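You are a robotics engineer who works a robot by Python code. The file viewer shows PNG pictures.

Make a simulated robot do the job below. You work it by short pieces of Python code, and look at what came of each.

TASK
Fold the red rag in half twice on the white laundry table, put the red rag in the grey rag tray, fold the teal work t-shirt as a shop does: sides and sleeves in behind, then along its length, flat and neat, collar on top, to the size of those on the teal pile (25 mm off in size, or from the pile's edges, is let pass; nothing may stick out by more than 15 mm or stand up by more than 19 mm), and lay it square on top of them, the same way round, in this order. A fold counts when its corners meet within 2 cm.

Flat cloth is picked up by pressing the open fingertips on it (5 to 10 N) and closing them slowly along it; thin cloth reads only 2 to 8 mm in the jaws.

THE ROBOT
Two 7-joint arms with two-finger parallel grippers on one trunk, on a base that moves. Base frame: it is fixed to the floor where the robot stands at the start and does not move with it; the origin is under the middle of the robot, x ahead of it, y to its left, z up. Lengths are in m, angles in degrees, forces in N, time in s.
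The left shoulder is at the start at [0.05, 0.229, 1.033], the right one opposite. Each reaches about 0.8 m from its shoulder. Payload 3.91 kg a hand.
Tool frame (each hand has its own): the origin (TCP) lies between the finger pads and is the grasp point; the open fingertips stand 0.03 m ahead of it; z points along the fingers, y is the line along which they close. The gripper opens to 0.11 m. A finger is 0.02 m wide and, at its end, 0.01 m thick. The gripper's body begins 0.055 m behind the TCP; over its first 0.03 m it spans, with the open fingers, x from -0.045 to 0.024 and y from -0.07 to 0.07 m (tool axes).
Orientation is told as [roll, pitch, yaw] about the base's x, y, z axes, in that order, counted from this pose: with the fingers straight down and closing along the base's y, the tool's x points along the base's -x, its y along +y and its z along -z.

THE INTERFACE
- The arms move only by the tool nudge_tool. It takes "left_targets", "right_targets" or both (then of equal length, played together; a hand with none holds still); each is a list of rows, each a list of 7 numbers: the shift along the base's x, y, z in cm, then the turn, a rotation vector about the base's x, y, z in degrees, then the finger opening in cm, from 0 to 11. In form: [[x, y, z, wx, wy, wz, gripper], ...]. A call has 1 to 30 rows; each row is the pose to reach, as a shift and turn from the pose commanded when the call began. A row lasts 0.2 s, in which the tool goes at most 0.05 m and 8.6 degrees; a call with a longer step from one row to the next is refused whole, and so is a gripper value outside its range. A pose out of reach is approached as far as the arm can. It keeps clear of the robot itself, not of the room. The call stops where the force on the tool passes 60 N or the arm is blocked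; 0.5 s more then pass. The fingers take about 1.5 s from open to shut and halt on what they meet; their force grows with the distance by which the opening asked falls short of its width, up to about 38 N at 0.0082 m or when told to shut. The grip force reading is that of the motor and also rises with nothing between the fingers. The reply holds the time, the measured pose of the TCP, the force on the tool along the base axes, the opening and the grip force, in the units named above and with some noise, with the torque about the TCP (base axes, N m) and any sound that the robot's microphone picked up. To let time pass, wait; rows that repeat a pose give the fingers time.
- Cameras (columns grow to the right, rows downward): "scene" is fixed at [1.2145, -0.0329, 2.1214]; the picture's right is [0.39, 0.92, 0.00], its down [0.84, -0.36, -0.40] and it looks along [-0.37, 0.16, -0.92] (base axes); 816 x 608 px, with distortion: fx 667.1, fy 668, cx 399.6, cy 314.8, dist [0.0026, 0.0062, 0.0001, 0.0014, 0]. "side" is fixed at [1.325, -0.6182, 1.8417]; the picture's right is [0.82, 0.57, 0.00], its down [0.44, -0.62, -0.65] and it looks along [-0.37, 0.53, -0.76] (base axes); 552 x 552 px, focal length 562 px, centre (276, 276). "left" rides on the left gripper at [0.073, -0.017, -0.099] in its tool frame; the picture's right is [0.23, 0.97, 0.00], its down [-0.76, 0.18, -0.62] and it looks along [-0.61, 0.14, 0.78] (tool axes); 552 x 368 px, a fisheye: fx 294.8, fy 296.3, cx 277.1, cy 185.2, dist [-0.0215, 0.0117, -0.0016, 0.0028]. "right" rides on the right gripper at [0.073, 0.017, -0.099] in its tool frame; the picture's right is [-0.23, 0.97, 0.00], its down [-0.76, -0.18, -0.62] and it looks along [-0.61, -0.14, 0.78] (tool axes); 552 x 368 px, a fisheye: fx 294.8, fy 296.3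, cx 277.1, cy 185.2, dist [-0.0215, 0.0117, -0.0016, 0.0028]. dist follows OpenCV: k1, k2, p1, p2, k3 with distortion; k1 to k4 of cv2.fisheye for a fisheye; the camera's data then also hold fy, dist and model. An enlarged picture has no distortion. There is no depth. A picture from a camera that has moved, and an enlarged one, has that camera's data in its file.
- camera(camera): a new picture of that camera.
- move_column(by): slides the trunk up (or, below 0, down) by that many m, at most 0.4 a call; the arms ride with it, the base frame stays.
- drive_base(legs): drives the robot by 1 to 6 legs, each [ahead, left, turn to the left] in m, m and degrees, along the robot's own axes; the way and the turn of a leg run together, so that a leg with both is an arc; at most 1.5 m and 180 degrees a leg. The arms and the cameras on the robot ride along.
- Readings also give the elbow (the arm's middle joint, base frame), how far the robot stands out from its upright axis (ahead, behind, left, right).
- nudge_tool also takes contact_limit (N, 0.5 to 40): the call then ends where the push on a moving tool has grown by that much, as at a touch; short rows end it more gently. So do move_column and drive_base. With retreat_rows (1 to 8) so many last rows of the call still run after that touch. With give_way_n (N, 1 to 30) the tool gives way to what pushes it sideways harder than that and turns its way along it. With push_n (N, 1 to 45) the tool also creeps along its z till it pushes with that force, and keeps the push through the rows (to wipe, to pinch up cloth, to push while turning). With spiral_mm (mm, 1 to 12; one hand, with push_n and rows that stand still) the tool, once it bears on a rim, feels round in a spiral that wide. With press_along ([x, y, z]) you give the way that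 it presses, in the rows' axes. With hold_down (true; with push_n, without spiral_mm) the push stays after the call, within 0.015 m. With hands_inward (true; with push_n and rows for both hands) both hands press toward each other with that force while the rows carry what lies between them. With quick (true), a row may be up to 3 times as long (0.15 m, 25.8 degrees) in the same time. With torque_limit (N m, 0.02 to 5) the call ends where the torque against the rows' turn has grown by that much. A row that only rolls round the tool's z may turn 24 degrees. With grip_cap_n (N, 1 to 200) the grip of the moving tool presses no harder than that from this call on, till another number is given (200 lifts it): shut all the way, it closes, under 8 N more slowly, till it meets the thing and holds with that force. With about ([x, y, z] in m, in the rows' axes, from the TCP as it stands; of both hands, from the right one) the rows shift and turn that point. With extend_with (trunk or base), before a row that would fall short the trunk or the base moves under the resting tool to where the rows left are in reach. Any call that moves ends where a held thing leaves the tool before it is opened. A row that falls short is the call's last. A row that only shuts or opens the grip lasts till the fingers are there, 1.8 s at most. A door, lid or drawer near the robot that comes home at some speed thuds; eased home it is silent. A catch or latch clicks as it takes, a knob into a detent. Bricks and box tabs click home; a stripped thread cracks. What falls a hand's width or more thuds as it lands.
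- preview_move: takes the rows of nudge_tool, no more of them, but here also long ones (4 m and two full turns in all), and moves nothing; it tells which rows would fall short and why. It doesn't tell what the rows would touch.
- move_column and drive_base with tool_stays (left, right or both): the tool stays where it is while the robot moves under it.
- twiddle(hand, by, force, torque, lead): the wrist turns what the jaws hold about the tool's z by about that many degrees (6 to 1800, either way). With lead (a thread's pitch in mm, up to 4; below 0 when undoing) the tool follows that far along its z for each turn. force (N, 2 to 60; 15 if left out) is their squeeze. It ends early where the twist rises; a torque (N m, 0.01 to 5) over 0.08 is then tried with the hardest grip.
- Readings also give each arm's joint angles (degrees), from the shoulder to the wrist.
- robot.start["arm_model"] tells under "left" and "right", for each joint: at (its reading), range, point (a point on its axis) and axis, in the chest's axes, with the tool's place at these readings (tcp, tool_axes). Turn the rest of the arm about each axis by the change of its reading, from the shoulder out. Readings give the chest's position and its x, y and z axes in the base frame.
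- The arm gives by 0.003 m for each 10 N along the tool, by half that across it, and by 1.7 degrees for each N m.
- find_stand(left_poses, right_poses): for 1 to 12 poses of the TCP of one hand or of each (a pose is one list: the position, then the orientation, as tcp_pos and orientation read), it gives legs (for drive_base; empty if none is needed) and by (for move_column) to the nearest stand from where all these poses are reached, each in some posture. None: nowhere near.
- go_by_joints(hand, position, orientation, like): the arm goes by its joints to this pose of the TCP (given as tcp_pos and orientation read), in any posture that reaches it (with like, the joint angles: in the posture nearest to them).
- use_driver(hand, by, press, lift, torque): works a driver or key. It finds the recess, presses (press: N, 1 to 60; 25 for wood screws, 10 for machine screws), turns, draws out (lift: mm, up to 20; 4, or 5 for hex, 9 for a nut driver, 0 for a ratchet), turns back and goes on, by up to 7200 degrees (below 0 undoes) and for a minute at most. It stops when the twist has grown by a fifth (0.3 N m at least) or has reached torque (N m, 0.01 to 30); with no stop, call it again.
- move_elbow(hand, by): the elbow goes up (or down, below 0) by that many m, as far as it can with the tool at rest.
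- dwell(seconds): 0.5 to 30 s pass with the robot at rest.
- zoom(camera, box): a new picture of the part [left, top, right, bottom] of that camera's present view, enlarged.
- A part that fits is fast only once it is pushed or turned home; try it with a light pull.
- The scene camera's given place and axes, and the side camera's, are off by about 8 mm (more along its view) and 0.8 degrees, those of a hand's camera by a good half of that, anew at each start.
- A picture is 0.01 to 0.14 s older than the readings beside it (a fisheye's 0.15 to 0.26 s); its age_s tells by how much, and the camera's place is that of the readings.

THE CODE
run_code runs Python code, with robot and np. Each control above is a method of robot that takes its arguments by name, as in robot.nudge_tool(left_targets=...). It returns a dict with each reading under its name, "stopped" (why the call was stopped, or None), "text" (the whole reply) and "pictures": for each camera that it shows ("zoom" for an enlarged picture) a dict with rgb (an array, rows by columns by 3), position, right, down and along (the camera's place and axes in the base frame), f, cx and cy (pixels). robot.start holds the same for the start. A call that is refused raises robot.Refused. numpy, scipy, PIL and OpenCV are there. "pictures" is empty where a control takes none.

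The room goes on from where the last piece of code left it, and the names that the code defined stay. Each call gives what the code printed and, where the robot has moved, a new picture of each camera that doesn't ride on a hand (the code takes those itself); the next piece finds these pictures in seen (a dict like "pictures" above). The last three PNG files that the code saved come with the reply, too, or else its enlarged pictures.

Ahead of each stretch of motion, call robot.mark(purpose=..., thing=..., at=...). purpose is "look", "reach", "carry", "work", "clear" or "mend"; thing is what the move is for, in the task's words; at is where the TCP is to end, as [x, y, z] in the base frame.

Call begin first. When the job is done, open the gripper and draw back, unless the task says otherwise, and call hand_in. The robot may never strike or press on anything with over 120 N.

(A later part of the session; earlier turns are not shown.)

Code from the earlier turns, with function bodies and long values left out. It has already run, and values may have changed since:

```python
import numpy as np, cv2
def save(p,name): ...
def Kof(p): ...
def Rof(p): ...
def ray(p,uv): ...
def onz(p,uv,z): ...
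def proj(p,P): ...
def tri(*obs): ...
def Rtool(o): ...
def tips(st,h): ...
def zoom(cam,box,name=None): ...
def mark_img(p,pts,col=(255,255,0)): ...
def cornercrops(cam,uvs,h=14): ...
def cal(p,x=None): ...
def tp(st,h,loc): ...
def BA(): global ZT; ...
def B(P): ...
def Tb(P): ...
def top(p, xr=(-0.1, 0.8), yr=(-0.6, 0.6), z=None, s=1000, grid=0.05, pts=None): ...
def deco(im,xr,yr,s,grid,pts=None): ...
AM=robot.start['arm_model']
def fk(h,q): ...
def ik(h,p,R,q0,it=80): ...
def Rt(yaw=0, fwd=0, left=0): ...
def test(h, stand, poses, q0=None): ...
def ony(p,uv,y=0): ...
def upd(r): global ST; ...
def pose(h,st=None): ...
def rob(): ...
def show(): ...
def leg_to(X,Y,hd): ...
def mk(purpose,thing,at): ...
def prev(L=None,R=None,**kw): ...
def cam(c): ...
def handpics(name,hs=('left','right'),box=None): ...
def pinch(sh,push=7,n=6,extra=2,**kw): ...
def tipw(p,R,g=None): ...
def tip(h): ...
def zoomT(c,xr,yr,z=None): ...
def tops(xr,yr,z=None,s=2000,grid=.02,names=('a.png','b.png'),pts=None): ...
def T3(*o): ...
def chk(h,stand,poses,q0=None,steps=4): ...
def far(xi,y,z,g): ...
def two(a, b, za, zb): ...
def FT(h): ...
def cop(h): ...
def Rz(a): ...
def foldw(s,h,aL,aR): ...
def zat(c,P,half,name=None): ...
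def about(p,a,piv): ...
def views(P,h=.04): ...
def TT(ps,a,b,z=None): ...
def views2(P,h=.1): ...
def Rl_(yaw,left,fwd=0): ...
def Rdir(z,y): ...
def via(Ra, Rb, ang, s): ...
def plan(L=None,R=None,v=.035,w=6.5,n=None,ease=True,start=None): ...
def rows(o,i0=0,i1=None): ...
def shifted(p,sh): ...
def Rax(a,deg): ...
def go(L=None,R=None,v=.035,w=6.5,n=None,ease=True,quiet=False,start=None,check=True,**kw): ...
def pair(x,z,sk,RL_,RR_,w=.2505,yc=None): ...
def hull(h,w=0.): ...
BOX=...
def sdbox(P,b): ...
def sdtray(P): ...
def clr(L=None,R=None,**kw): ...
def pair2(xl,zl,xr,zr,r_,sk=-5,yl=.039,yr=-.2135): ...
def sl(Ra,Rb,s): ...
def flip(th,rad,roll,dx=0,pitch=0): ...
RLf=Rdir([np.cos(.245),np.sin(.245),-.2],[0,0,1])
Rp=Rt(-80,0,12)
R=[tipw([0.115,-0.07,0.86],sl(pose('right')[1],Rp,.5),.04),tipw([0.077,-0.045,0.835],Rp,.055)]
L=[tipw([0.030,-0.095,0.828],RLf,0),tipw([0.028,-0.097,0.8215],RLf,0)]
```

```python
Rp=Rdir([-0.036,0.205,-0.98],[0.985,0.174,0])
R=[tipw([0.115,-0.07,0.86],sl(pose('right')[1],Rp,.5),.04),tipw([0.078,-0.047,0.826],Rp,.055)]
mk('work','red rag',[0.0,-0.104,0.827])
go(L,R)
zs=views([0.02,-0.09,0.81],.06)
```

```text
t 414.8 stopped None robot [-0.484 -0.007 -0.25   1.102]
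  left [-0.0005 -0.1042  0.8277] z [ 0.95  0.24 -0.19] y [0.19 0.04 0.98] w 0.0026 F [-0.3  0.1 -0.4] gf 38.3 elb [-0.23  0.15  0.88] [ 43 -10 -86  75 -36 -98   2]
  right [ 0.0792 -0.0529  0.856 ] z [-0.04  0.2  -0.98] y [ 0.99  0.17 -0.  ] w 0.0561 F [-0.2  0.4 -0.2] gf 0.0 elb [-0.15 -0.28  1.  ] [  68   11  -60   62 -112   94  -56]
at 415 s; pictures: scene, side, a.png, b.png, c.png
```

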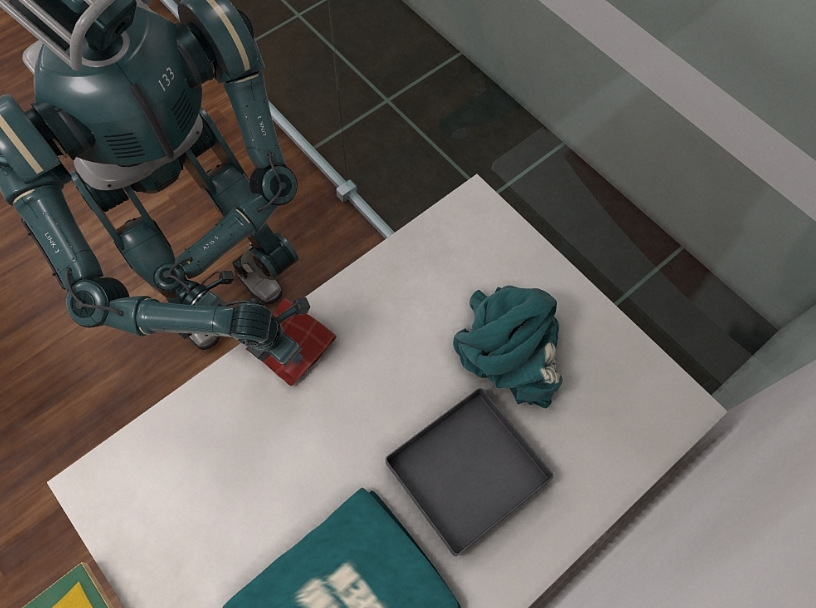

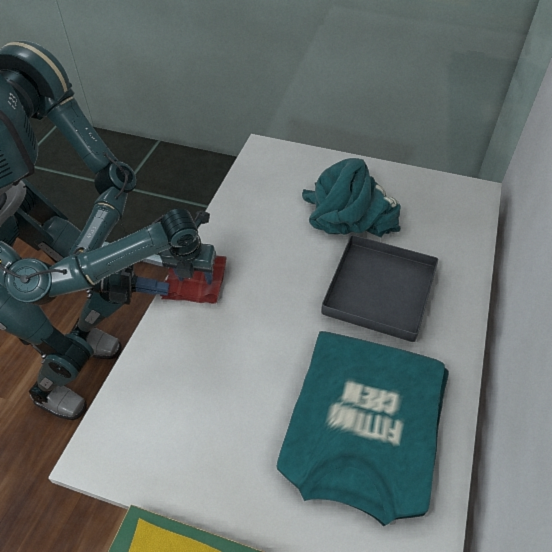

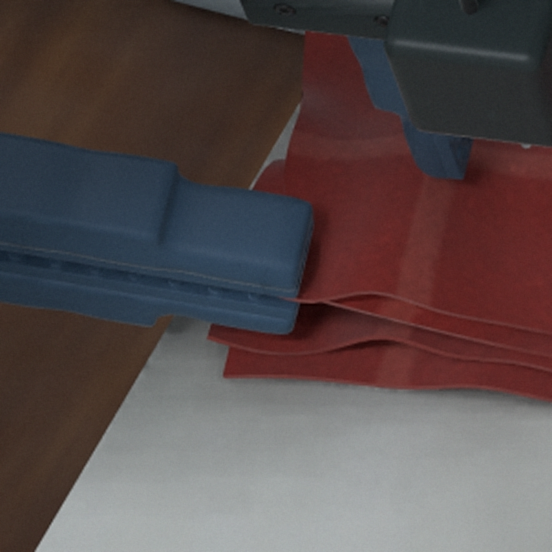

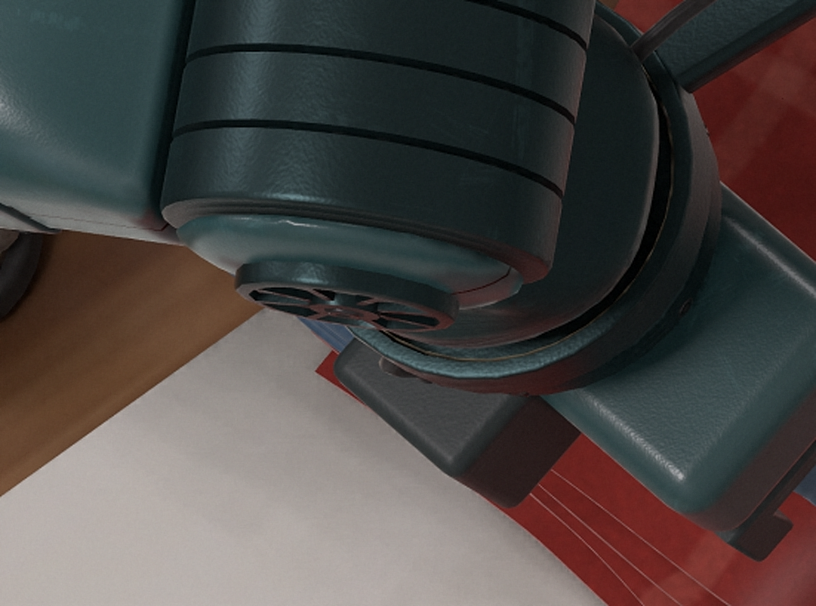

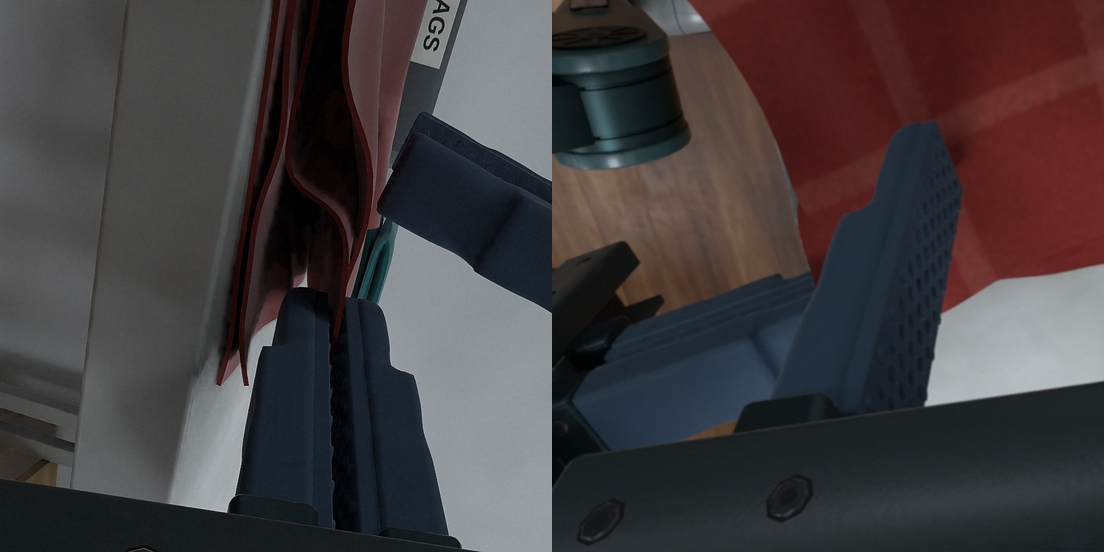

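```python
z1,z2,z5,z4=zs
print(T3((z1,(207,339)),(z5,(246,386))), T3((z1,(223,377)),(z5,(219,384))), T3((z1,(207,339)),(z2,(316,371))))
print(Tb(onz(cal(z1),(207,339),0.804)),Tb(onz(cal(z1),(223,377),0.80)))
# tip corners projected
p,R=pose('left')
for nm,z in (('side',z1),('left',z5)):
    for d in (0.03,0.02,0.01,0.0):
        print(nm,d,[np.array(proj(cal(z),B([p+R@np.array([x,0,d])]))).ravel().round() for x in (-.01,.01)])
z6=zat('side',[0.015,-0.1,0.815],.028); z7=zat('left',[0.015,-0.095,0.818],.022)
save(z6['rgb'],'a.png');save(z7['rgb'],'b.png')
```

```text
(array([ 0.0119, -0.1103,  0.8078]), array([0.0016, 0.0016])) (array([ 0.0159, -0.1136,  0.8004]), array([0.0016, 0.0016])) (array([ 0.0178, -0.1119,  0.8121]), array([0.0031, 0.0031]))
[ 0.0104 -0.1061  0.804 ] [ 0.0162 -0.1117  0.8   ]
side 0.03 [array([279., 312.]), array([297., 238.])]
side 0.02 [array([232., 304.]), array([250., 230.])]
side 0.01 [array([184., 296.]), array([203., 222.])]
side 0.0 [array([136., 288.]), array([155., 213.])]
left 0.03 [array([320., 361.]), array([338., 295.])]
left 0.02 [array([320., 383.]), array([339., 315.])]
left 0.01 [array([320., 407.]), array([340., 338.])]
left 0.0 [array([320., 434.]), array([341., 363.])]
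at 415 s; pictures: a.png, b.png
```

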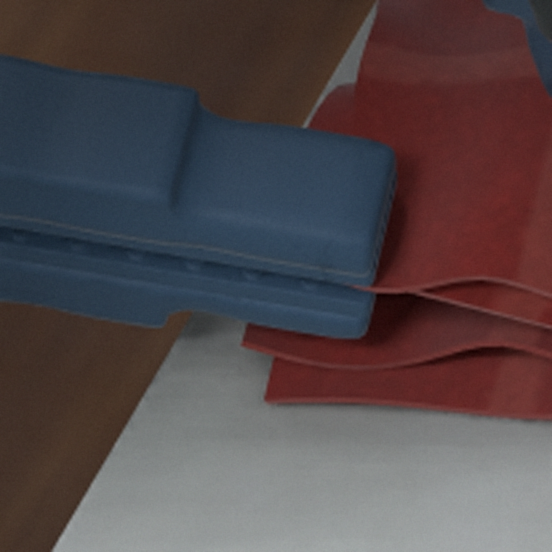

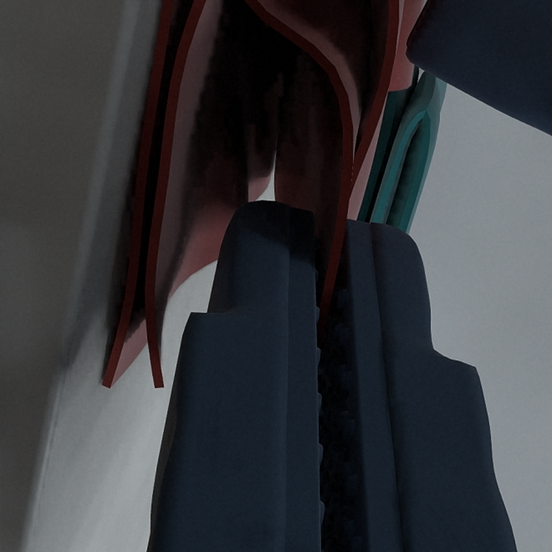

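```python
mk('work','red rag',[0.079,-0.053,0.836])
go(None,[tipw([0.078,-0.047,0.810],Rp,.055)],v=.012,quiet=True)
r=upd(robot.nudge_tool(right_targets=[[0,0,0,0,0,0,5.5]]*3,push_n=4,press_along=[0,0,-1],hold_down=True));show()
zs=views([0.03,-0.08,0.81],.07)
```

```text
t 416.6 stopped None robot [-0.484 -0.007 -0.25   1.102]
  left [-0.0004 -0.1041  0.8272] z [ 0.95  0.24 -0.2 ] y [0.19 0.05 0.98] w 0.0026 F [-0.1 -0.2 -1.6] gf 37.9 elb [-0.23  0.15  0.88] [ 43 -10 -86  75 -36 -98   2]
  right [ 0.0795 -0.0529  0.8384] z [-0.04  0.2  -0.98] y [ 0.98  0.17 -0.  ] w 0.0548 F [0.  0.8 2.8] gf 0.1 elb [-0.15 -0.28  0.99] [  67   10  -60   61 -112   92  -58]
at 417 s; pictures: scene, side, a.png, b.png, c.png
```

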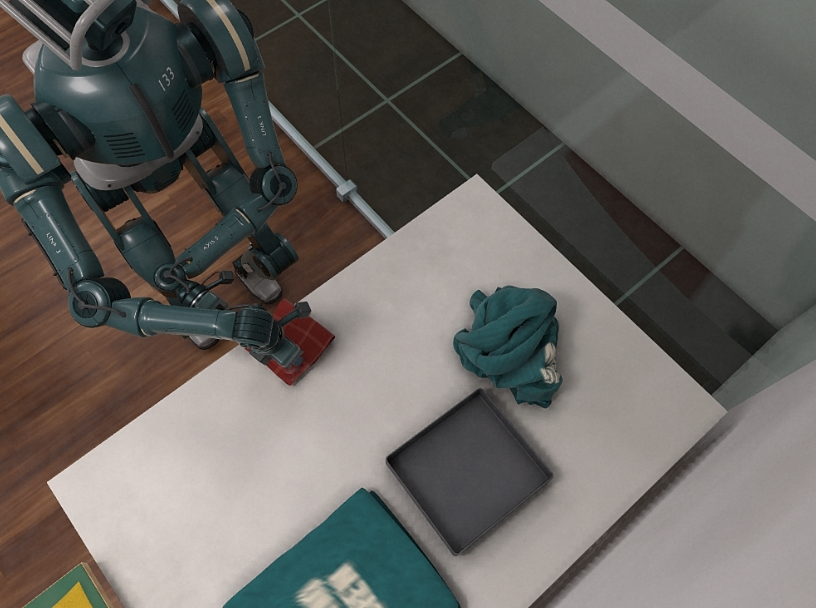

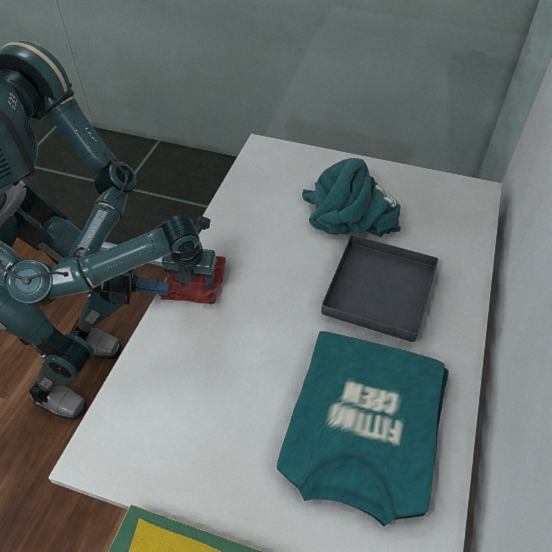

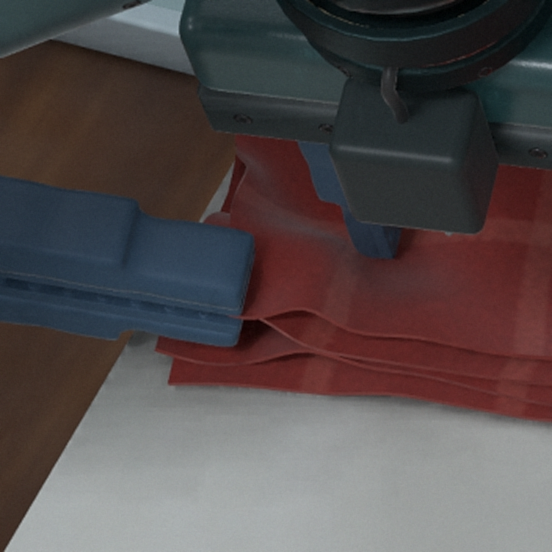

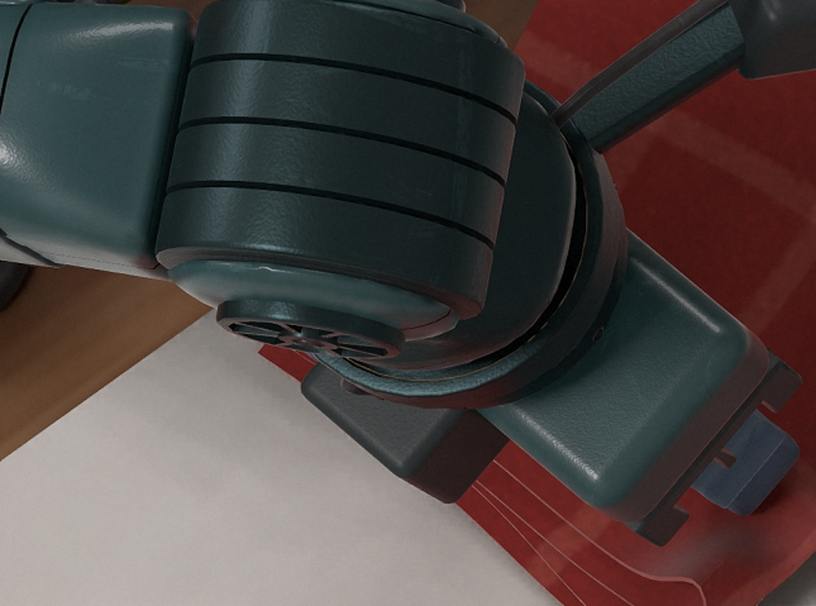

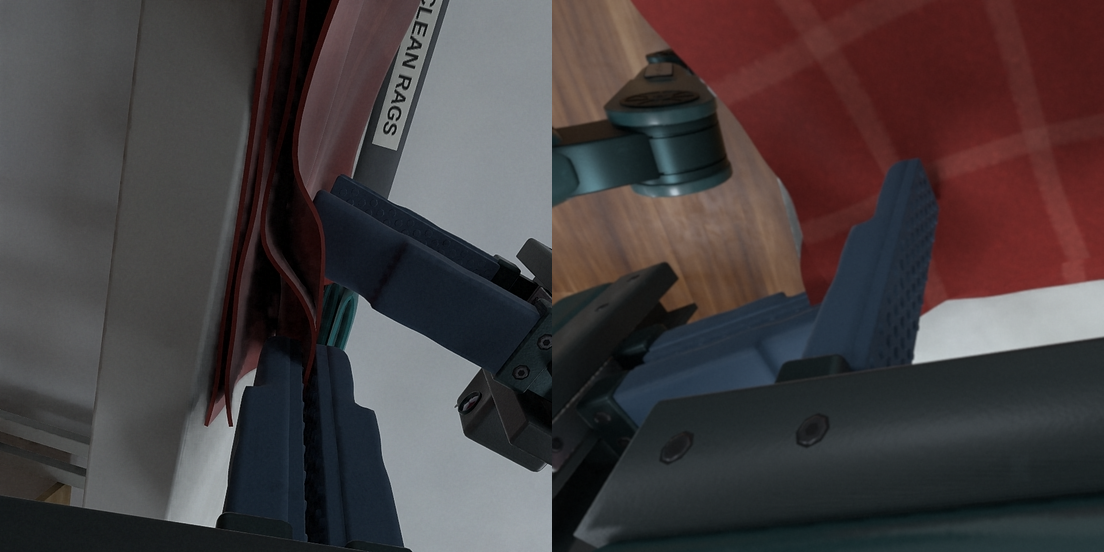

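```python
t0=tip('left');zd=RLf[:,2]
mk('clear','red rag',t0-zd*.09)
go([tipw(t0+[0,0,.001],RLf,.008)],None,n=3,quiet=True)
go([tipw(t0-zd*.02+[0,0,-.002],RLf,.009),tipw(t0-zd*.06+[0,0,-.006],RLf,.012)],None,v=.012)
zs=views([0.03,-0.08,0.81],.07)
print(AM['left']['range'])
```

```text
t 419.2 stopped None robot [-0.484 -0.007 -0.25   1.102]
  left [-0.0578 -0.1177  0.8332] z [ 0.95  0.24 -0.2 ] y [0.19 0.05 0.98] w 0.0132 F [ 0.1 -0.1 -0.4] gf 0.0 elb [-0.24  0.14  0.87] [  39  -12  -89   81  -40 -106    0]
  right [ 0.0789 -0.0531  0.8358] z [-0.03  0.21 -0.98] y [0.98 0.18 0.  ] w 0.0551 F [-0.9 -0.1  3.8] gf 0.0 elb [-0.15 -0.28  0.99] [  66   11  -61   61 -112   92  -58]
[[-66.0, 170.0], [-23.0, 147.0], [-147.0, 147.0], [2.0, 144.0], [-164.0, 164.0], [-115.0, 115.0], [-172.0, 172.0]]
at 419 s; pictures: scene, side, a.png, b.png, c.png
```

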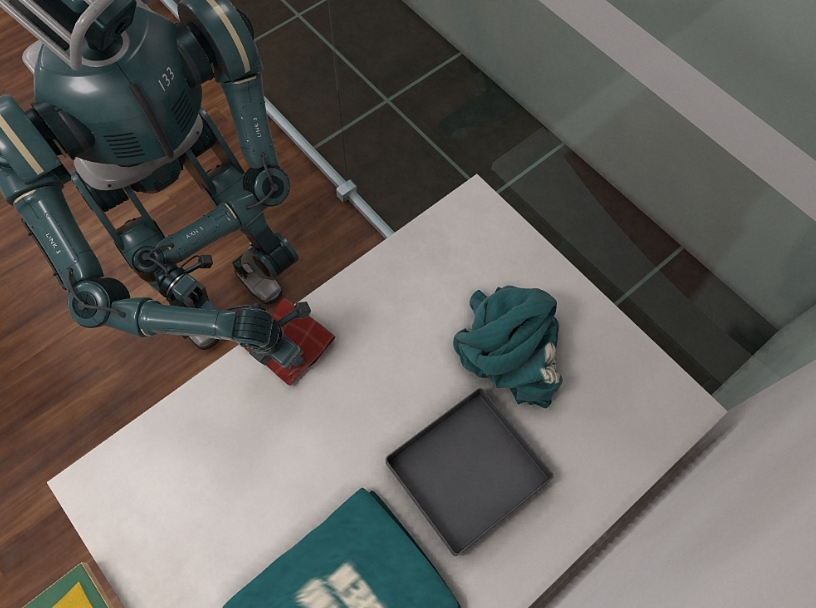

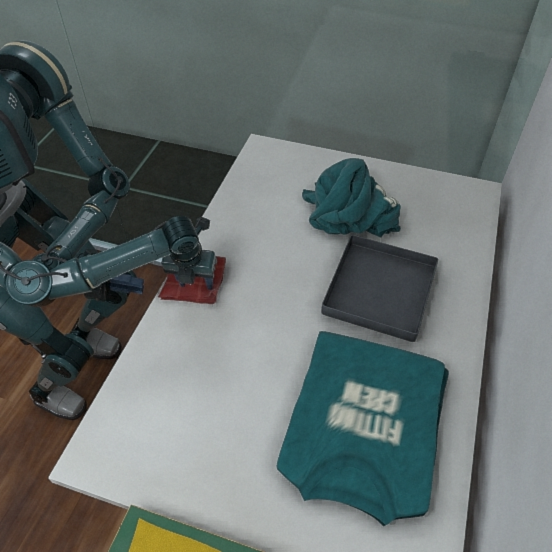

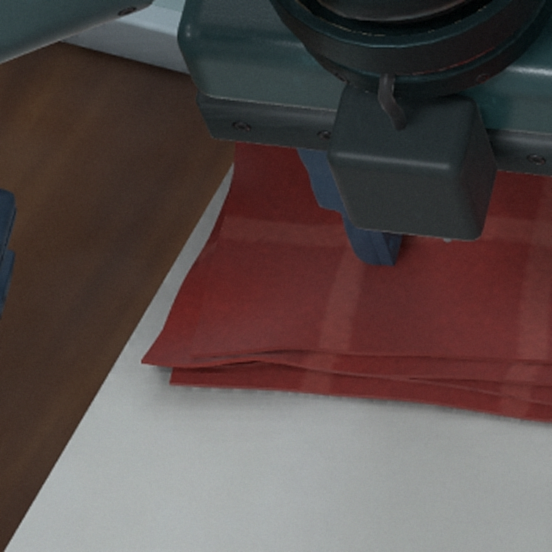

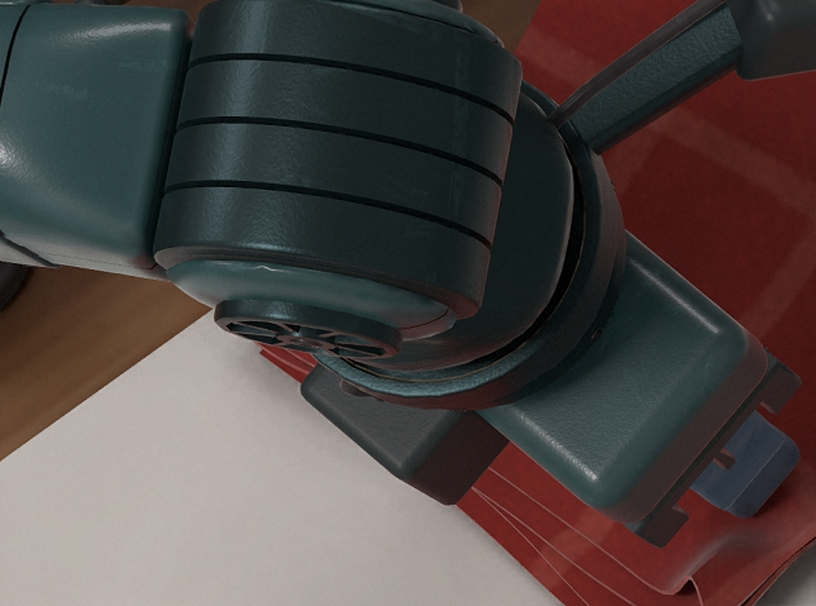

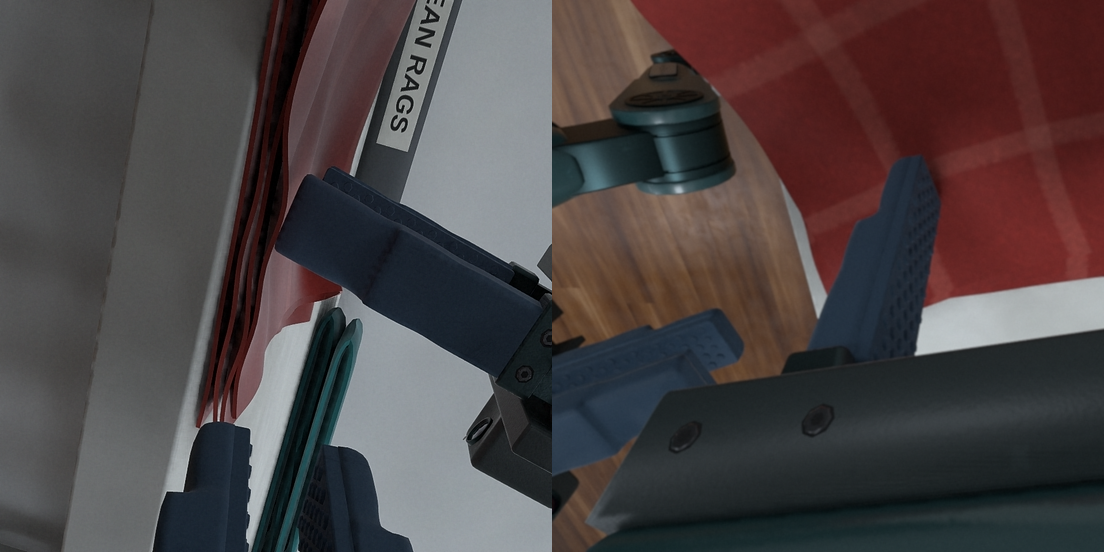

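```python
t=tip('right');Rp2=Rz(-18)@Rp
R=[tipw(t+[0.026,0.03,0],Rp2,.055)]
print(prev(None,R)['text'])
mk('work','red rag',t+[0.026,0.03,0.03])
go(None,R,v=.008,w=3.5,push_n=5,press_along=[0,0,-1])
t=tip('right')
mk('clear','red rag',t+[0,0,.07])
go(None,[tipw([t[0],t[1],0.845],Rp2,.055)],v=.015)
zs=views2([0.085,0.0,0.81],.11)
```

```text
4 rows; every row is in reach
every row is in reach
t 420.9 stopped None robot [-0.484 -0.007 -0.25   1.102]
  left [-0.0575 -0.1177  0.8332] z [ 0.95  0.24 -0.2 ] y [0.19 0.05 0.98] w 0.0132 F [-0.  -0.1 -0.3] gf 0.0 elb [-0.24  0.14  0.87] [  39  -12  -89   81  -40 -106    0]
  right [ 0.1025 -0.0239  0.8352] z [ 0.03  0.2  -0.98] y [ 0.99 -0.13  0.  ] w 0.0551 F [-1.3 -0.9  4.3] gf 0.0 elb [-0.14 -0.24  1.  ] [  68    4  -61   52 -116   88  -42]
t 423.1 stopped None robot [-0.484 -0.007 -0.25   1.102]
  left [-0.0571 -0.1177  0.8328] z [ 0.95  0.24 -0.2 ] y [0.19 0.05 0.98] w 0.0132 F [-0.  -0.1 -0.3] gf 0.2 elb [-0.24  0.14  0.87] [  39  -12  -89   81  -40 -106    0]
  right [ 0.1032 -0.0234  0.8717] z [ 0.02  0.21 -0.98] y [ 0.99 -0.14 -0.01] w 0.0551 F [-0.5  0.5 -0.3] gf 0.1 elb [-0.14 -0.24  1.01] [  72    4  -60   54 -114   92  -40]
at 423 s; pictures: scene, side, a.png, b.png, c.png
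```

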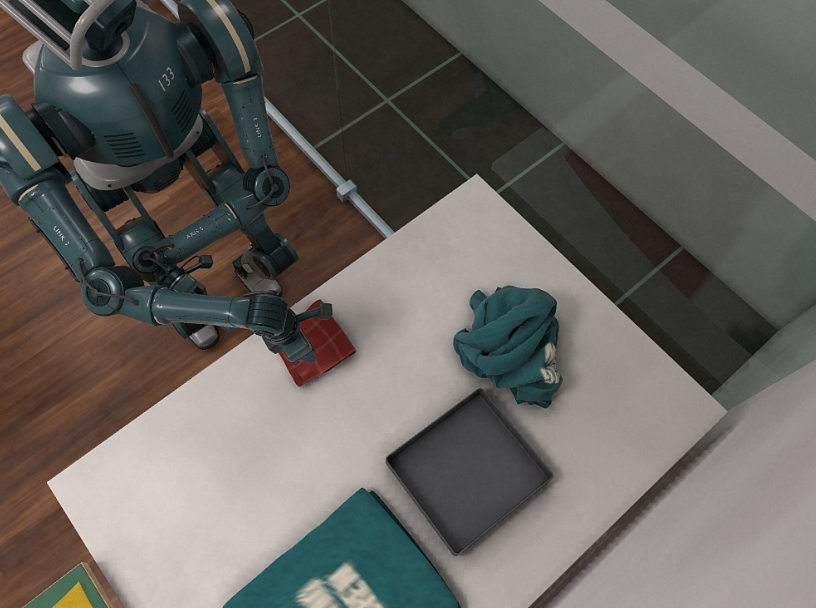

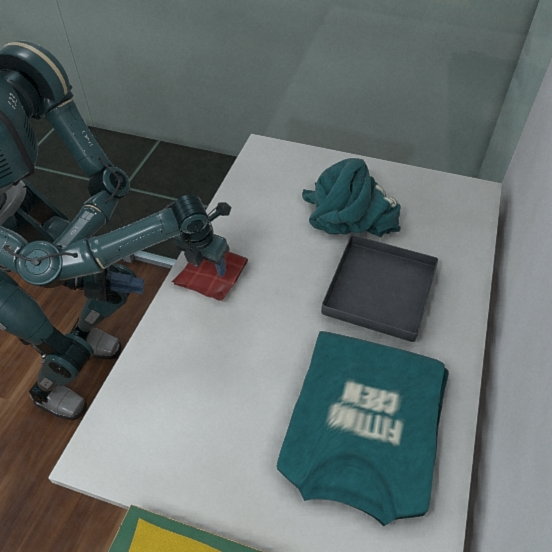

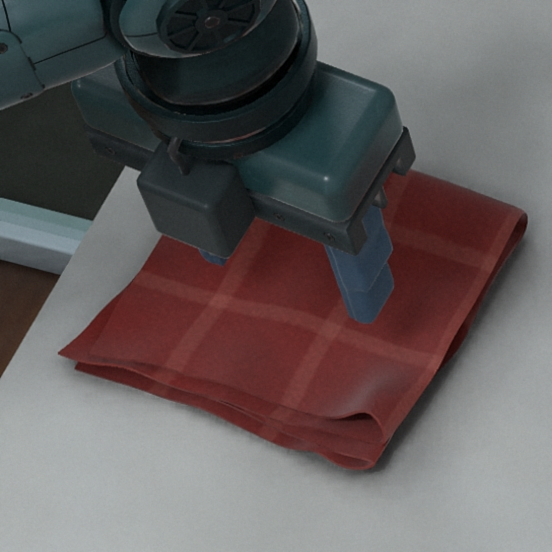

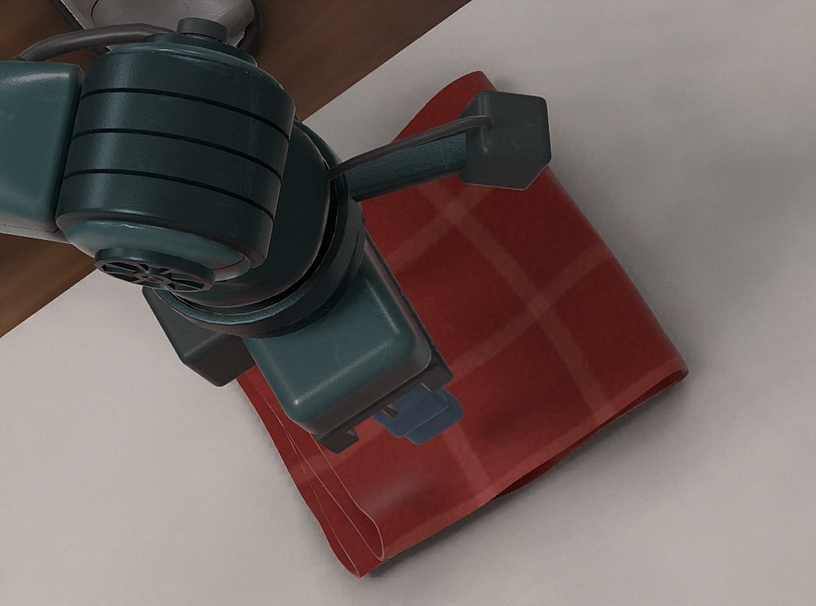

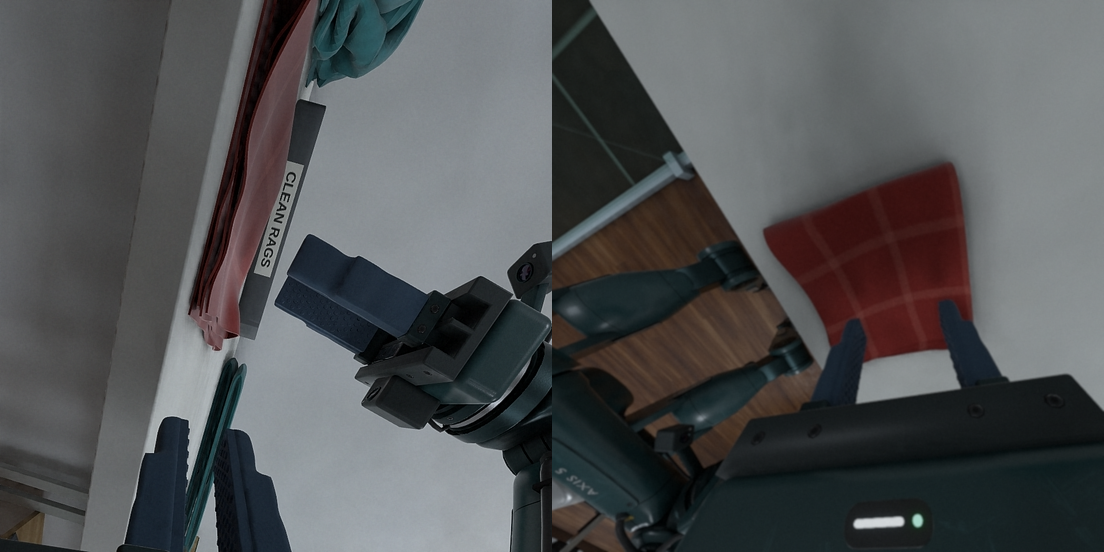

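```python
z1,z2,z5,z4=zs
a=T3((z1,(374,466)),(z2,(361,577)));b=T3((z1,(388,440)),(z2,(384,559)));print(a,b,np.linalg.norm(a[0]-b[0]))
print(T3((z1,(527,215)),(z2,(688,371))),Tb(onz(cal(z2),(482,71),0.81)))
print(Tb(onz(cal(z1),(58,352),0.808)),Tb(onz(cal(z1),(75,368),0.80)))
z6=zat('side',[0.155,-0.07,0.805],.03); z7=zat('scene',[0.155,-0.07,0.805],.03);z8=zat('side',[0.03,-0.07,0.805],.03)
save(z6['rgb'],'a.png');save(z7['rgb'],'b.png');save(z8['rgb'],'c.png')
```

```text
(array([ 0.1555, -0.074 ,  0.8064]), array([0.0001, 0.0001])) (array([ 0.1575, -0.0644,  0.8119]), array([0.0003, 0.0003])) 0.011243220179290248
(array([0.169, 0.061, 0.81 ]), array([0.0005, 0.0005])) [0.0289 0.0762 0.81  ]
[ 0.0185 -0.0609  0.808 ] [ 0.0244 -0.0606  0.8   ]
at 423 s; pictures: a.png, b.png, c.png
```

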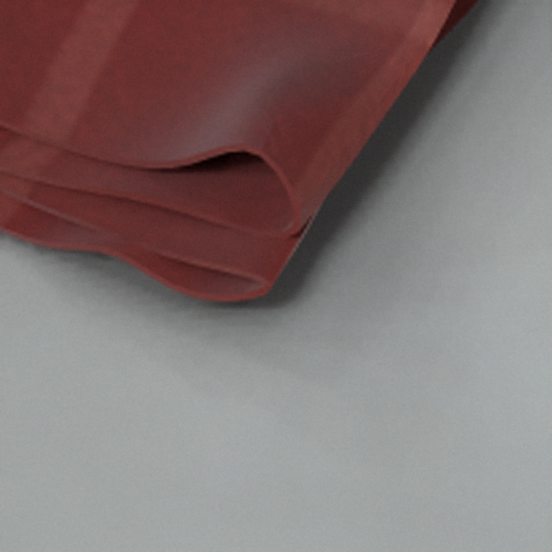

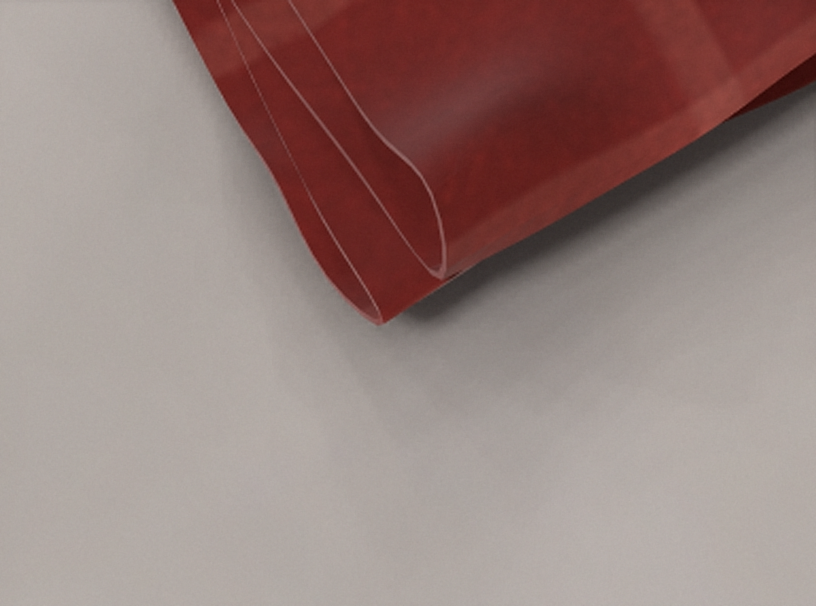

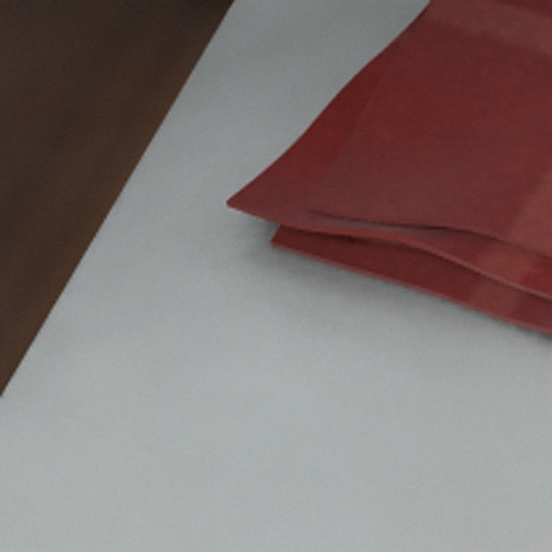

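```python
RLg=Rdir([np.cos(np.radians(8)),np.sin(np.radians(8)),-0.05],[0,0,1])
L=[tipw([-0.028,-0.08,0.815],sl(RLf,RLg,.5),.025),tipw([-0.014,-0.043,0.801],RLg,.036)]
t=tip('right')
R=[tipw([t[0],t[1],0.822],Rp2,.055),tipw([t[0],t[1],0.810],Rp2,.055)]
clr(L,R);print(prev(L,R)['text'])
Rp3=Rz(-27)@Rp2
print(chk('right',(*rob()[:3],rob()[3]),[(np.array([0.0626,-0.044,0.806])-Rp3[:,2]*.03,Rp3)])[:3])
# laydown reach for the left hand
for stand in [(-0.2,-0.02,0,1.102),(-0.2,-0.03,-10,1.102),(-0.2,-0.03,10,1.102)]:
  for az in (30,0,-35):
    d=np.array([np.cos(np.radians(az)),np.sin(np.radians(az)),0]);c=np.array([0.50,0.073,0])
    def Rl(p): return Rdir(d*np.cos(np.radians(p))+[0,0,-np.sin(np.radians(p))],[0,0,1] if p<80 else d)
    ps=[([0.15,0.0,1.03],Rl(50)),(c+d*.06+[0,0,1.0],Rl(50)),(c-d*.01+[0,0,.92],Rl(50)),(c-d*.075+[0,0,.82],Rl(45))]
    r=chk('left',stand,[(np.array(p)-R_[:,2]*.03,R_) for p,R_ in ps]);print(stand,az,round(r[0],4),round(r[1]),r[2].round(),r[3].round(2)[-1])
```

```text
clear {'left': {'fing-table': 0.013}, 'right': {'fing-table': 0.01}}
3 rows; every row is in reach
every row is in reach
(np.float64(4.7718009110714974e-06), np.float64(23.931308300587318), array([  61.1496,   14.4778,  -59.4654,   76.7917, -122.2273,   91.0687,   -4.373 ]))
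(-0.2, -0.02, 0, 1.102) 30 0.1013 3 [ 40. -18. -24.  67. -36. -85. -35.] [0.05 0.1  0.89]
(-0.2, -0.02, 0, 1.102) 0 0.0779 3 [ 27. -19.  -6.  90. -20. -74. -84.] [-0.    0.11  0.85]
(-0.2, -0.02, 0, 1.102) -35 0.0828 3 [  37.  -20.   23.   85.    4.  -84. -141.] [0.04 0.11 0.88]
(-0.2, -0.03, -10, 1.102) 30 0.0963 3 [ 32. -16.  -9.  82. -44. -86. -44.] [0.04 0.07 0.86]
(-0.2, -0.03, -10, 1.102) 0 0.0868 3 [ 23. -18.   7. 102. -21. -76. -92.] [0.   0.07 0.84]
(-0.2, -0.03, -10, 1.102) -35 0.1123 3 [  38.  -20.   40.   95.    1.  -91. -149.] [0.07 0.06 0.88]
(-0.2, -0.03, 10, 1.102) 30 0.1017 3 [ 62. -12. -68.  53.   8. -84. -11.] [0.09 0.17 0.97]
(-0.2, -0.03, 10, 1.102) 0 0.0752 3 [ 32. -19. -16.  79. -16. -71. -80.] [-0.    0.13  0.87]
(-0.2, -0.03, 10, 1.102) -35 0.0755 3 [  76.  -10.   45.    5.  -10.  -62. -146.] [0.11 0.22 1.04]
at 423 s; pictures: scene, side
```

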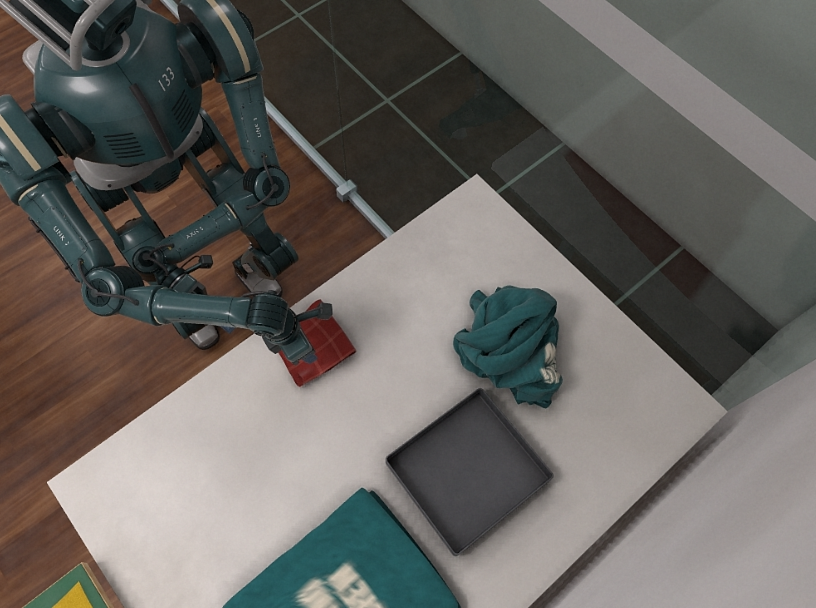

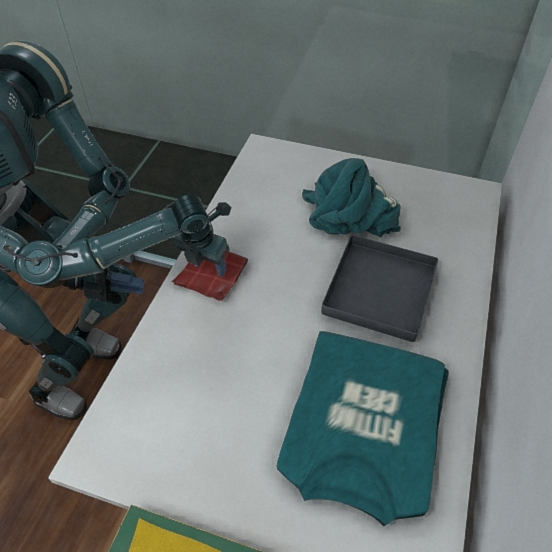

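```python
def Rl(az,p):
    d=np.array([np.cos(np.radians(az)),np.sin(np.radians(az)),0]);p=np.radians(p)
    return Rdir(d*np.cos(p)+[0,0,-np.sin(p)],d*np.sin(p)+[0,0,np.cos(p)])
def tp(p,R): return (np.array(p,float)-R[:,2]*.03,R)
def seq(h,stand,ps,q=None,verbose=True):
    out=[]
    for p,R in ps:
        e,m,q,el=chk(h,stand,[tp(p,R)],q0=q);out.append((e,m))
        if verbose: print('  ',np.round(p,3),'err',round(e,4),'marg',round(m),q.round(),'elb',el[0].round(2))
    return q,out
s0=tuple(rob())
for az,st in ((25,(-0.2,-0.03,0,1.102)),(25,(-0.2,-0.08,-5,1.102)),(-30,(-0.2,-0.03,0,1.102)),(0,(-0.2,-0.03,0,1.102))):
    print(az,st)
    d=np.array([np.cos(np.radians(az)),np.sin(np.radians(az)),0]);c=np.array([0.50,0.073,0])
    q,_=seq('left',s0,[([-0.013,-0.043,0.801],RLg),([0.05,-0.02,0.92],Rl(8,30)),([0.24,0.12,1.04],Rl(az,45))])
    q,_=seq('left',st,[(c+d*.05+[0,0,1.0],Rl(az,45)),(c-d*.01+[0,0,.92],Rl(az,45)),(c-d*.07+[0,0,.82],Rl(az,42))],q)
```

```text
25 (-0.2, -0.03, 0, 1.102)
   [-0.013 -0.043  0.801] err 0.0 marg 12 [  45.    3. -101.   90.  -40. -103.   11.] elb [-0.22  0.22  0.88]
   [ 0.05 -0.02  0.92] err 0.0001 marg 11 [  58.    7.  -72.  105.   -2. -104.  -14.] elb [-0.17  0.24  0.94]
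   [0.24 0.12 1.04] err 0.0001 marg 23 [ 83.   2. -49.  52.  17. -92. -35.] elb [-0.12  0.22  1.08]
   [0.545 0.094 1.   ] err 0.0 marg 22 [ 82.  -1. -51.  43.  16. -84. -35.] elb [0.16 0.18 1.07]
   [0.491 0.069 0.92 ] err 0.0 marg 24 [ 68.   4. -54.  64.  11. -91. -25.] elb [0.14 0.2  1.  ]
   [0.437 0.043 0.82 ] err 0.0 marg 25 [ 55.   6. -62.  74.   2. -90. -13.] elb [0.11 0.21 0.93]
25 (-0.2, -0.08, -5, 1.102)
   [-0.013 -0.043  0.801] err 0.0 marg 12 [  45.    3. -101.   90.  -40. -103.   11.] elb [-0.22  0.22  0.88]
   [ 0.05 -0.02  0.92] err 0.0001 marg 11 [  58.    7.  -72.  105.   -2. -104.  -14.] elb [-0.17  0.24  0.94]
   [0.24 0.12 1.04] err 0.0001 marg 23 [ 83.   2. -49.  52.  17. -92. -35.] elb [-0.12  0.22  1.08]
   [0.545 0.094 1.   ] err 0.0 marg 26 [ 76.  15. -47.  60.  17. -89. -36.] elb [0.17 0.18 1.04]
   [0.491 0.069 0.92 ] err 0.0 marg 21 [ 63.  19. -50.  77.  14. -94. -26.] elb [0.15 0.2  0.98]
   [0.437 0.043 0.82 ] err 0.0 marg 24 [ 50.  20. -57.  87.   4. -91. -14.] elb [0.11 0.21 0.92]
-30 (-0.2, -0.03, 0, 1.102)
   [-0.013 -0.043  0.801] err 0.0 marg 12 [  45.    3. -101.   90.  -40. -103.   11.] elb [-0.22  0.22  0.88]
   [ 0.05 -0.02  0.92] err 0.0001 marg 11 [  58.    7.  -72.  105.   -2. -104.  -14.] elb [-0.17  0.24  0.94]
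   [0.24 0.12 1.04] err 0.0 marg 44 [ 82.  21. -51.  60.  63. -71. -90.] elb [-0.14  0.32  1.07]
   [0.543 0.048 1.   ] err 0.0 marg 36 [ 80.  13. -53.  52.  60. -65. -90.] elb [0.15 0.25 1.06]
   [0.491 0.078 0.92 ] err 0.0 marg 49 [ 67.  26. -55.  75.  56. -62. -81.] elb [0.12 0.32 1.  ]
   [0.439 0.108 0.82 ] err 0.0 marg 56 [ 50.  36. -55.  88.  49. -49. -77.] elb [0.06 0.37 0.95]
0 (-0.2, -0.03, 0, 1.102)
   [-0.013 -0.043  0.801] err 0.0 marg 12 [  45.    3. -101.   90.  -40. -103.   11.] elb [-0.22  0.22  0.88]
   [ 0.05 -0.02  0.92] err 0.0001 marg 11 [  58.    7.  -72.  105.   -2. -104.  -14.] elb [-0.17  0.24  0.94]
   [0.24 0.12 1.04] err 0.0 marg 33 [ 80.  14. -50.  65.  35. -82. -55.] elb [-0.13  0.28  1.06]
   [0.55  0.073 1.   ] err 0.0 marg 31 [ 79.   8. -52.  54.  32. -74. -55.] elb [0.16 0.23 1.06]
   [0.49  0.073 0.92 ] err 0.0 marg 38 [ 65.  17. -55.  77.  27. -77. -44.] elb [0.13 0.27 0.99]
   [0.43  0.073 0.82 ] err 0.0 marg 43 [ 50.  23. -60.  91.  14. -72. -33.] elb [0.08 0.31 0.92]
at 423 s; pictures: none, as the robot has not moved
```

```python
mk('reach','red rag',[-0.044,-0.047,0.8025])
go(L,R,v=.02,quiet=True)
r=upd(robot.nudge_tool(right_targets=[[0,0,0,0,0,0,5.5]]*3,push_n=5,press_along=[0,0,-1],hold_down=True))
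t=tip('right');print(t)
mk('work','red rag',t+[-0.041,-0.027,0.03])
go(None,[tipw(t+[-0.012,-0.02,0],Rz(-18)@Rp2,.055),tipw(t+[-0.039,-0.027,0],Rp3,.055)],v=.008,w=4,push_n=5,press_along=[0,0,-1],hold_down=True)
zs=views([-0.015,-0.043,0.803],.045)
```

```text
[ 0.1039 -0.0167  0.806 ]
t 428.0 stopped None robot [-0.484 -0.007 -0.25   1.103]
  left [-0.044  -0.0472  0.8025] z [ 0.99  0.14 -0.05] y [0.05 0.01 1.  ] w 0.0343 F [-0.3  0.1 -0.6] gf 0.1 elb [-0.25  0.22  0.85] [ 36   4 -92  89 -50 -97   5]
  right [ 0.0617 -0.0484  0.8356] z [ 0.12  0.17 -0.98] y [ 0.82 -0.57  0.  ] w 0.0551 F [1.1 0.7 5.6] gf 0.1 elb [-0.16 -0.3   0.97] [  62   15  -60   76 -122   90   -4]
at 428 s; pictures: scene, side, a.png, b.png, c.png
```

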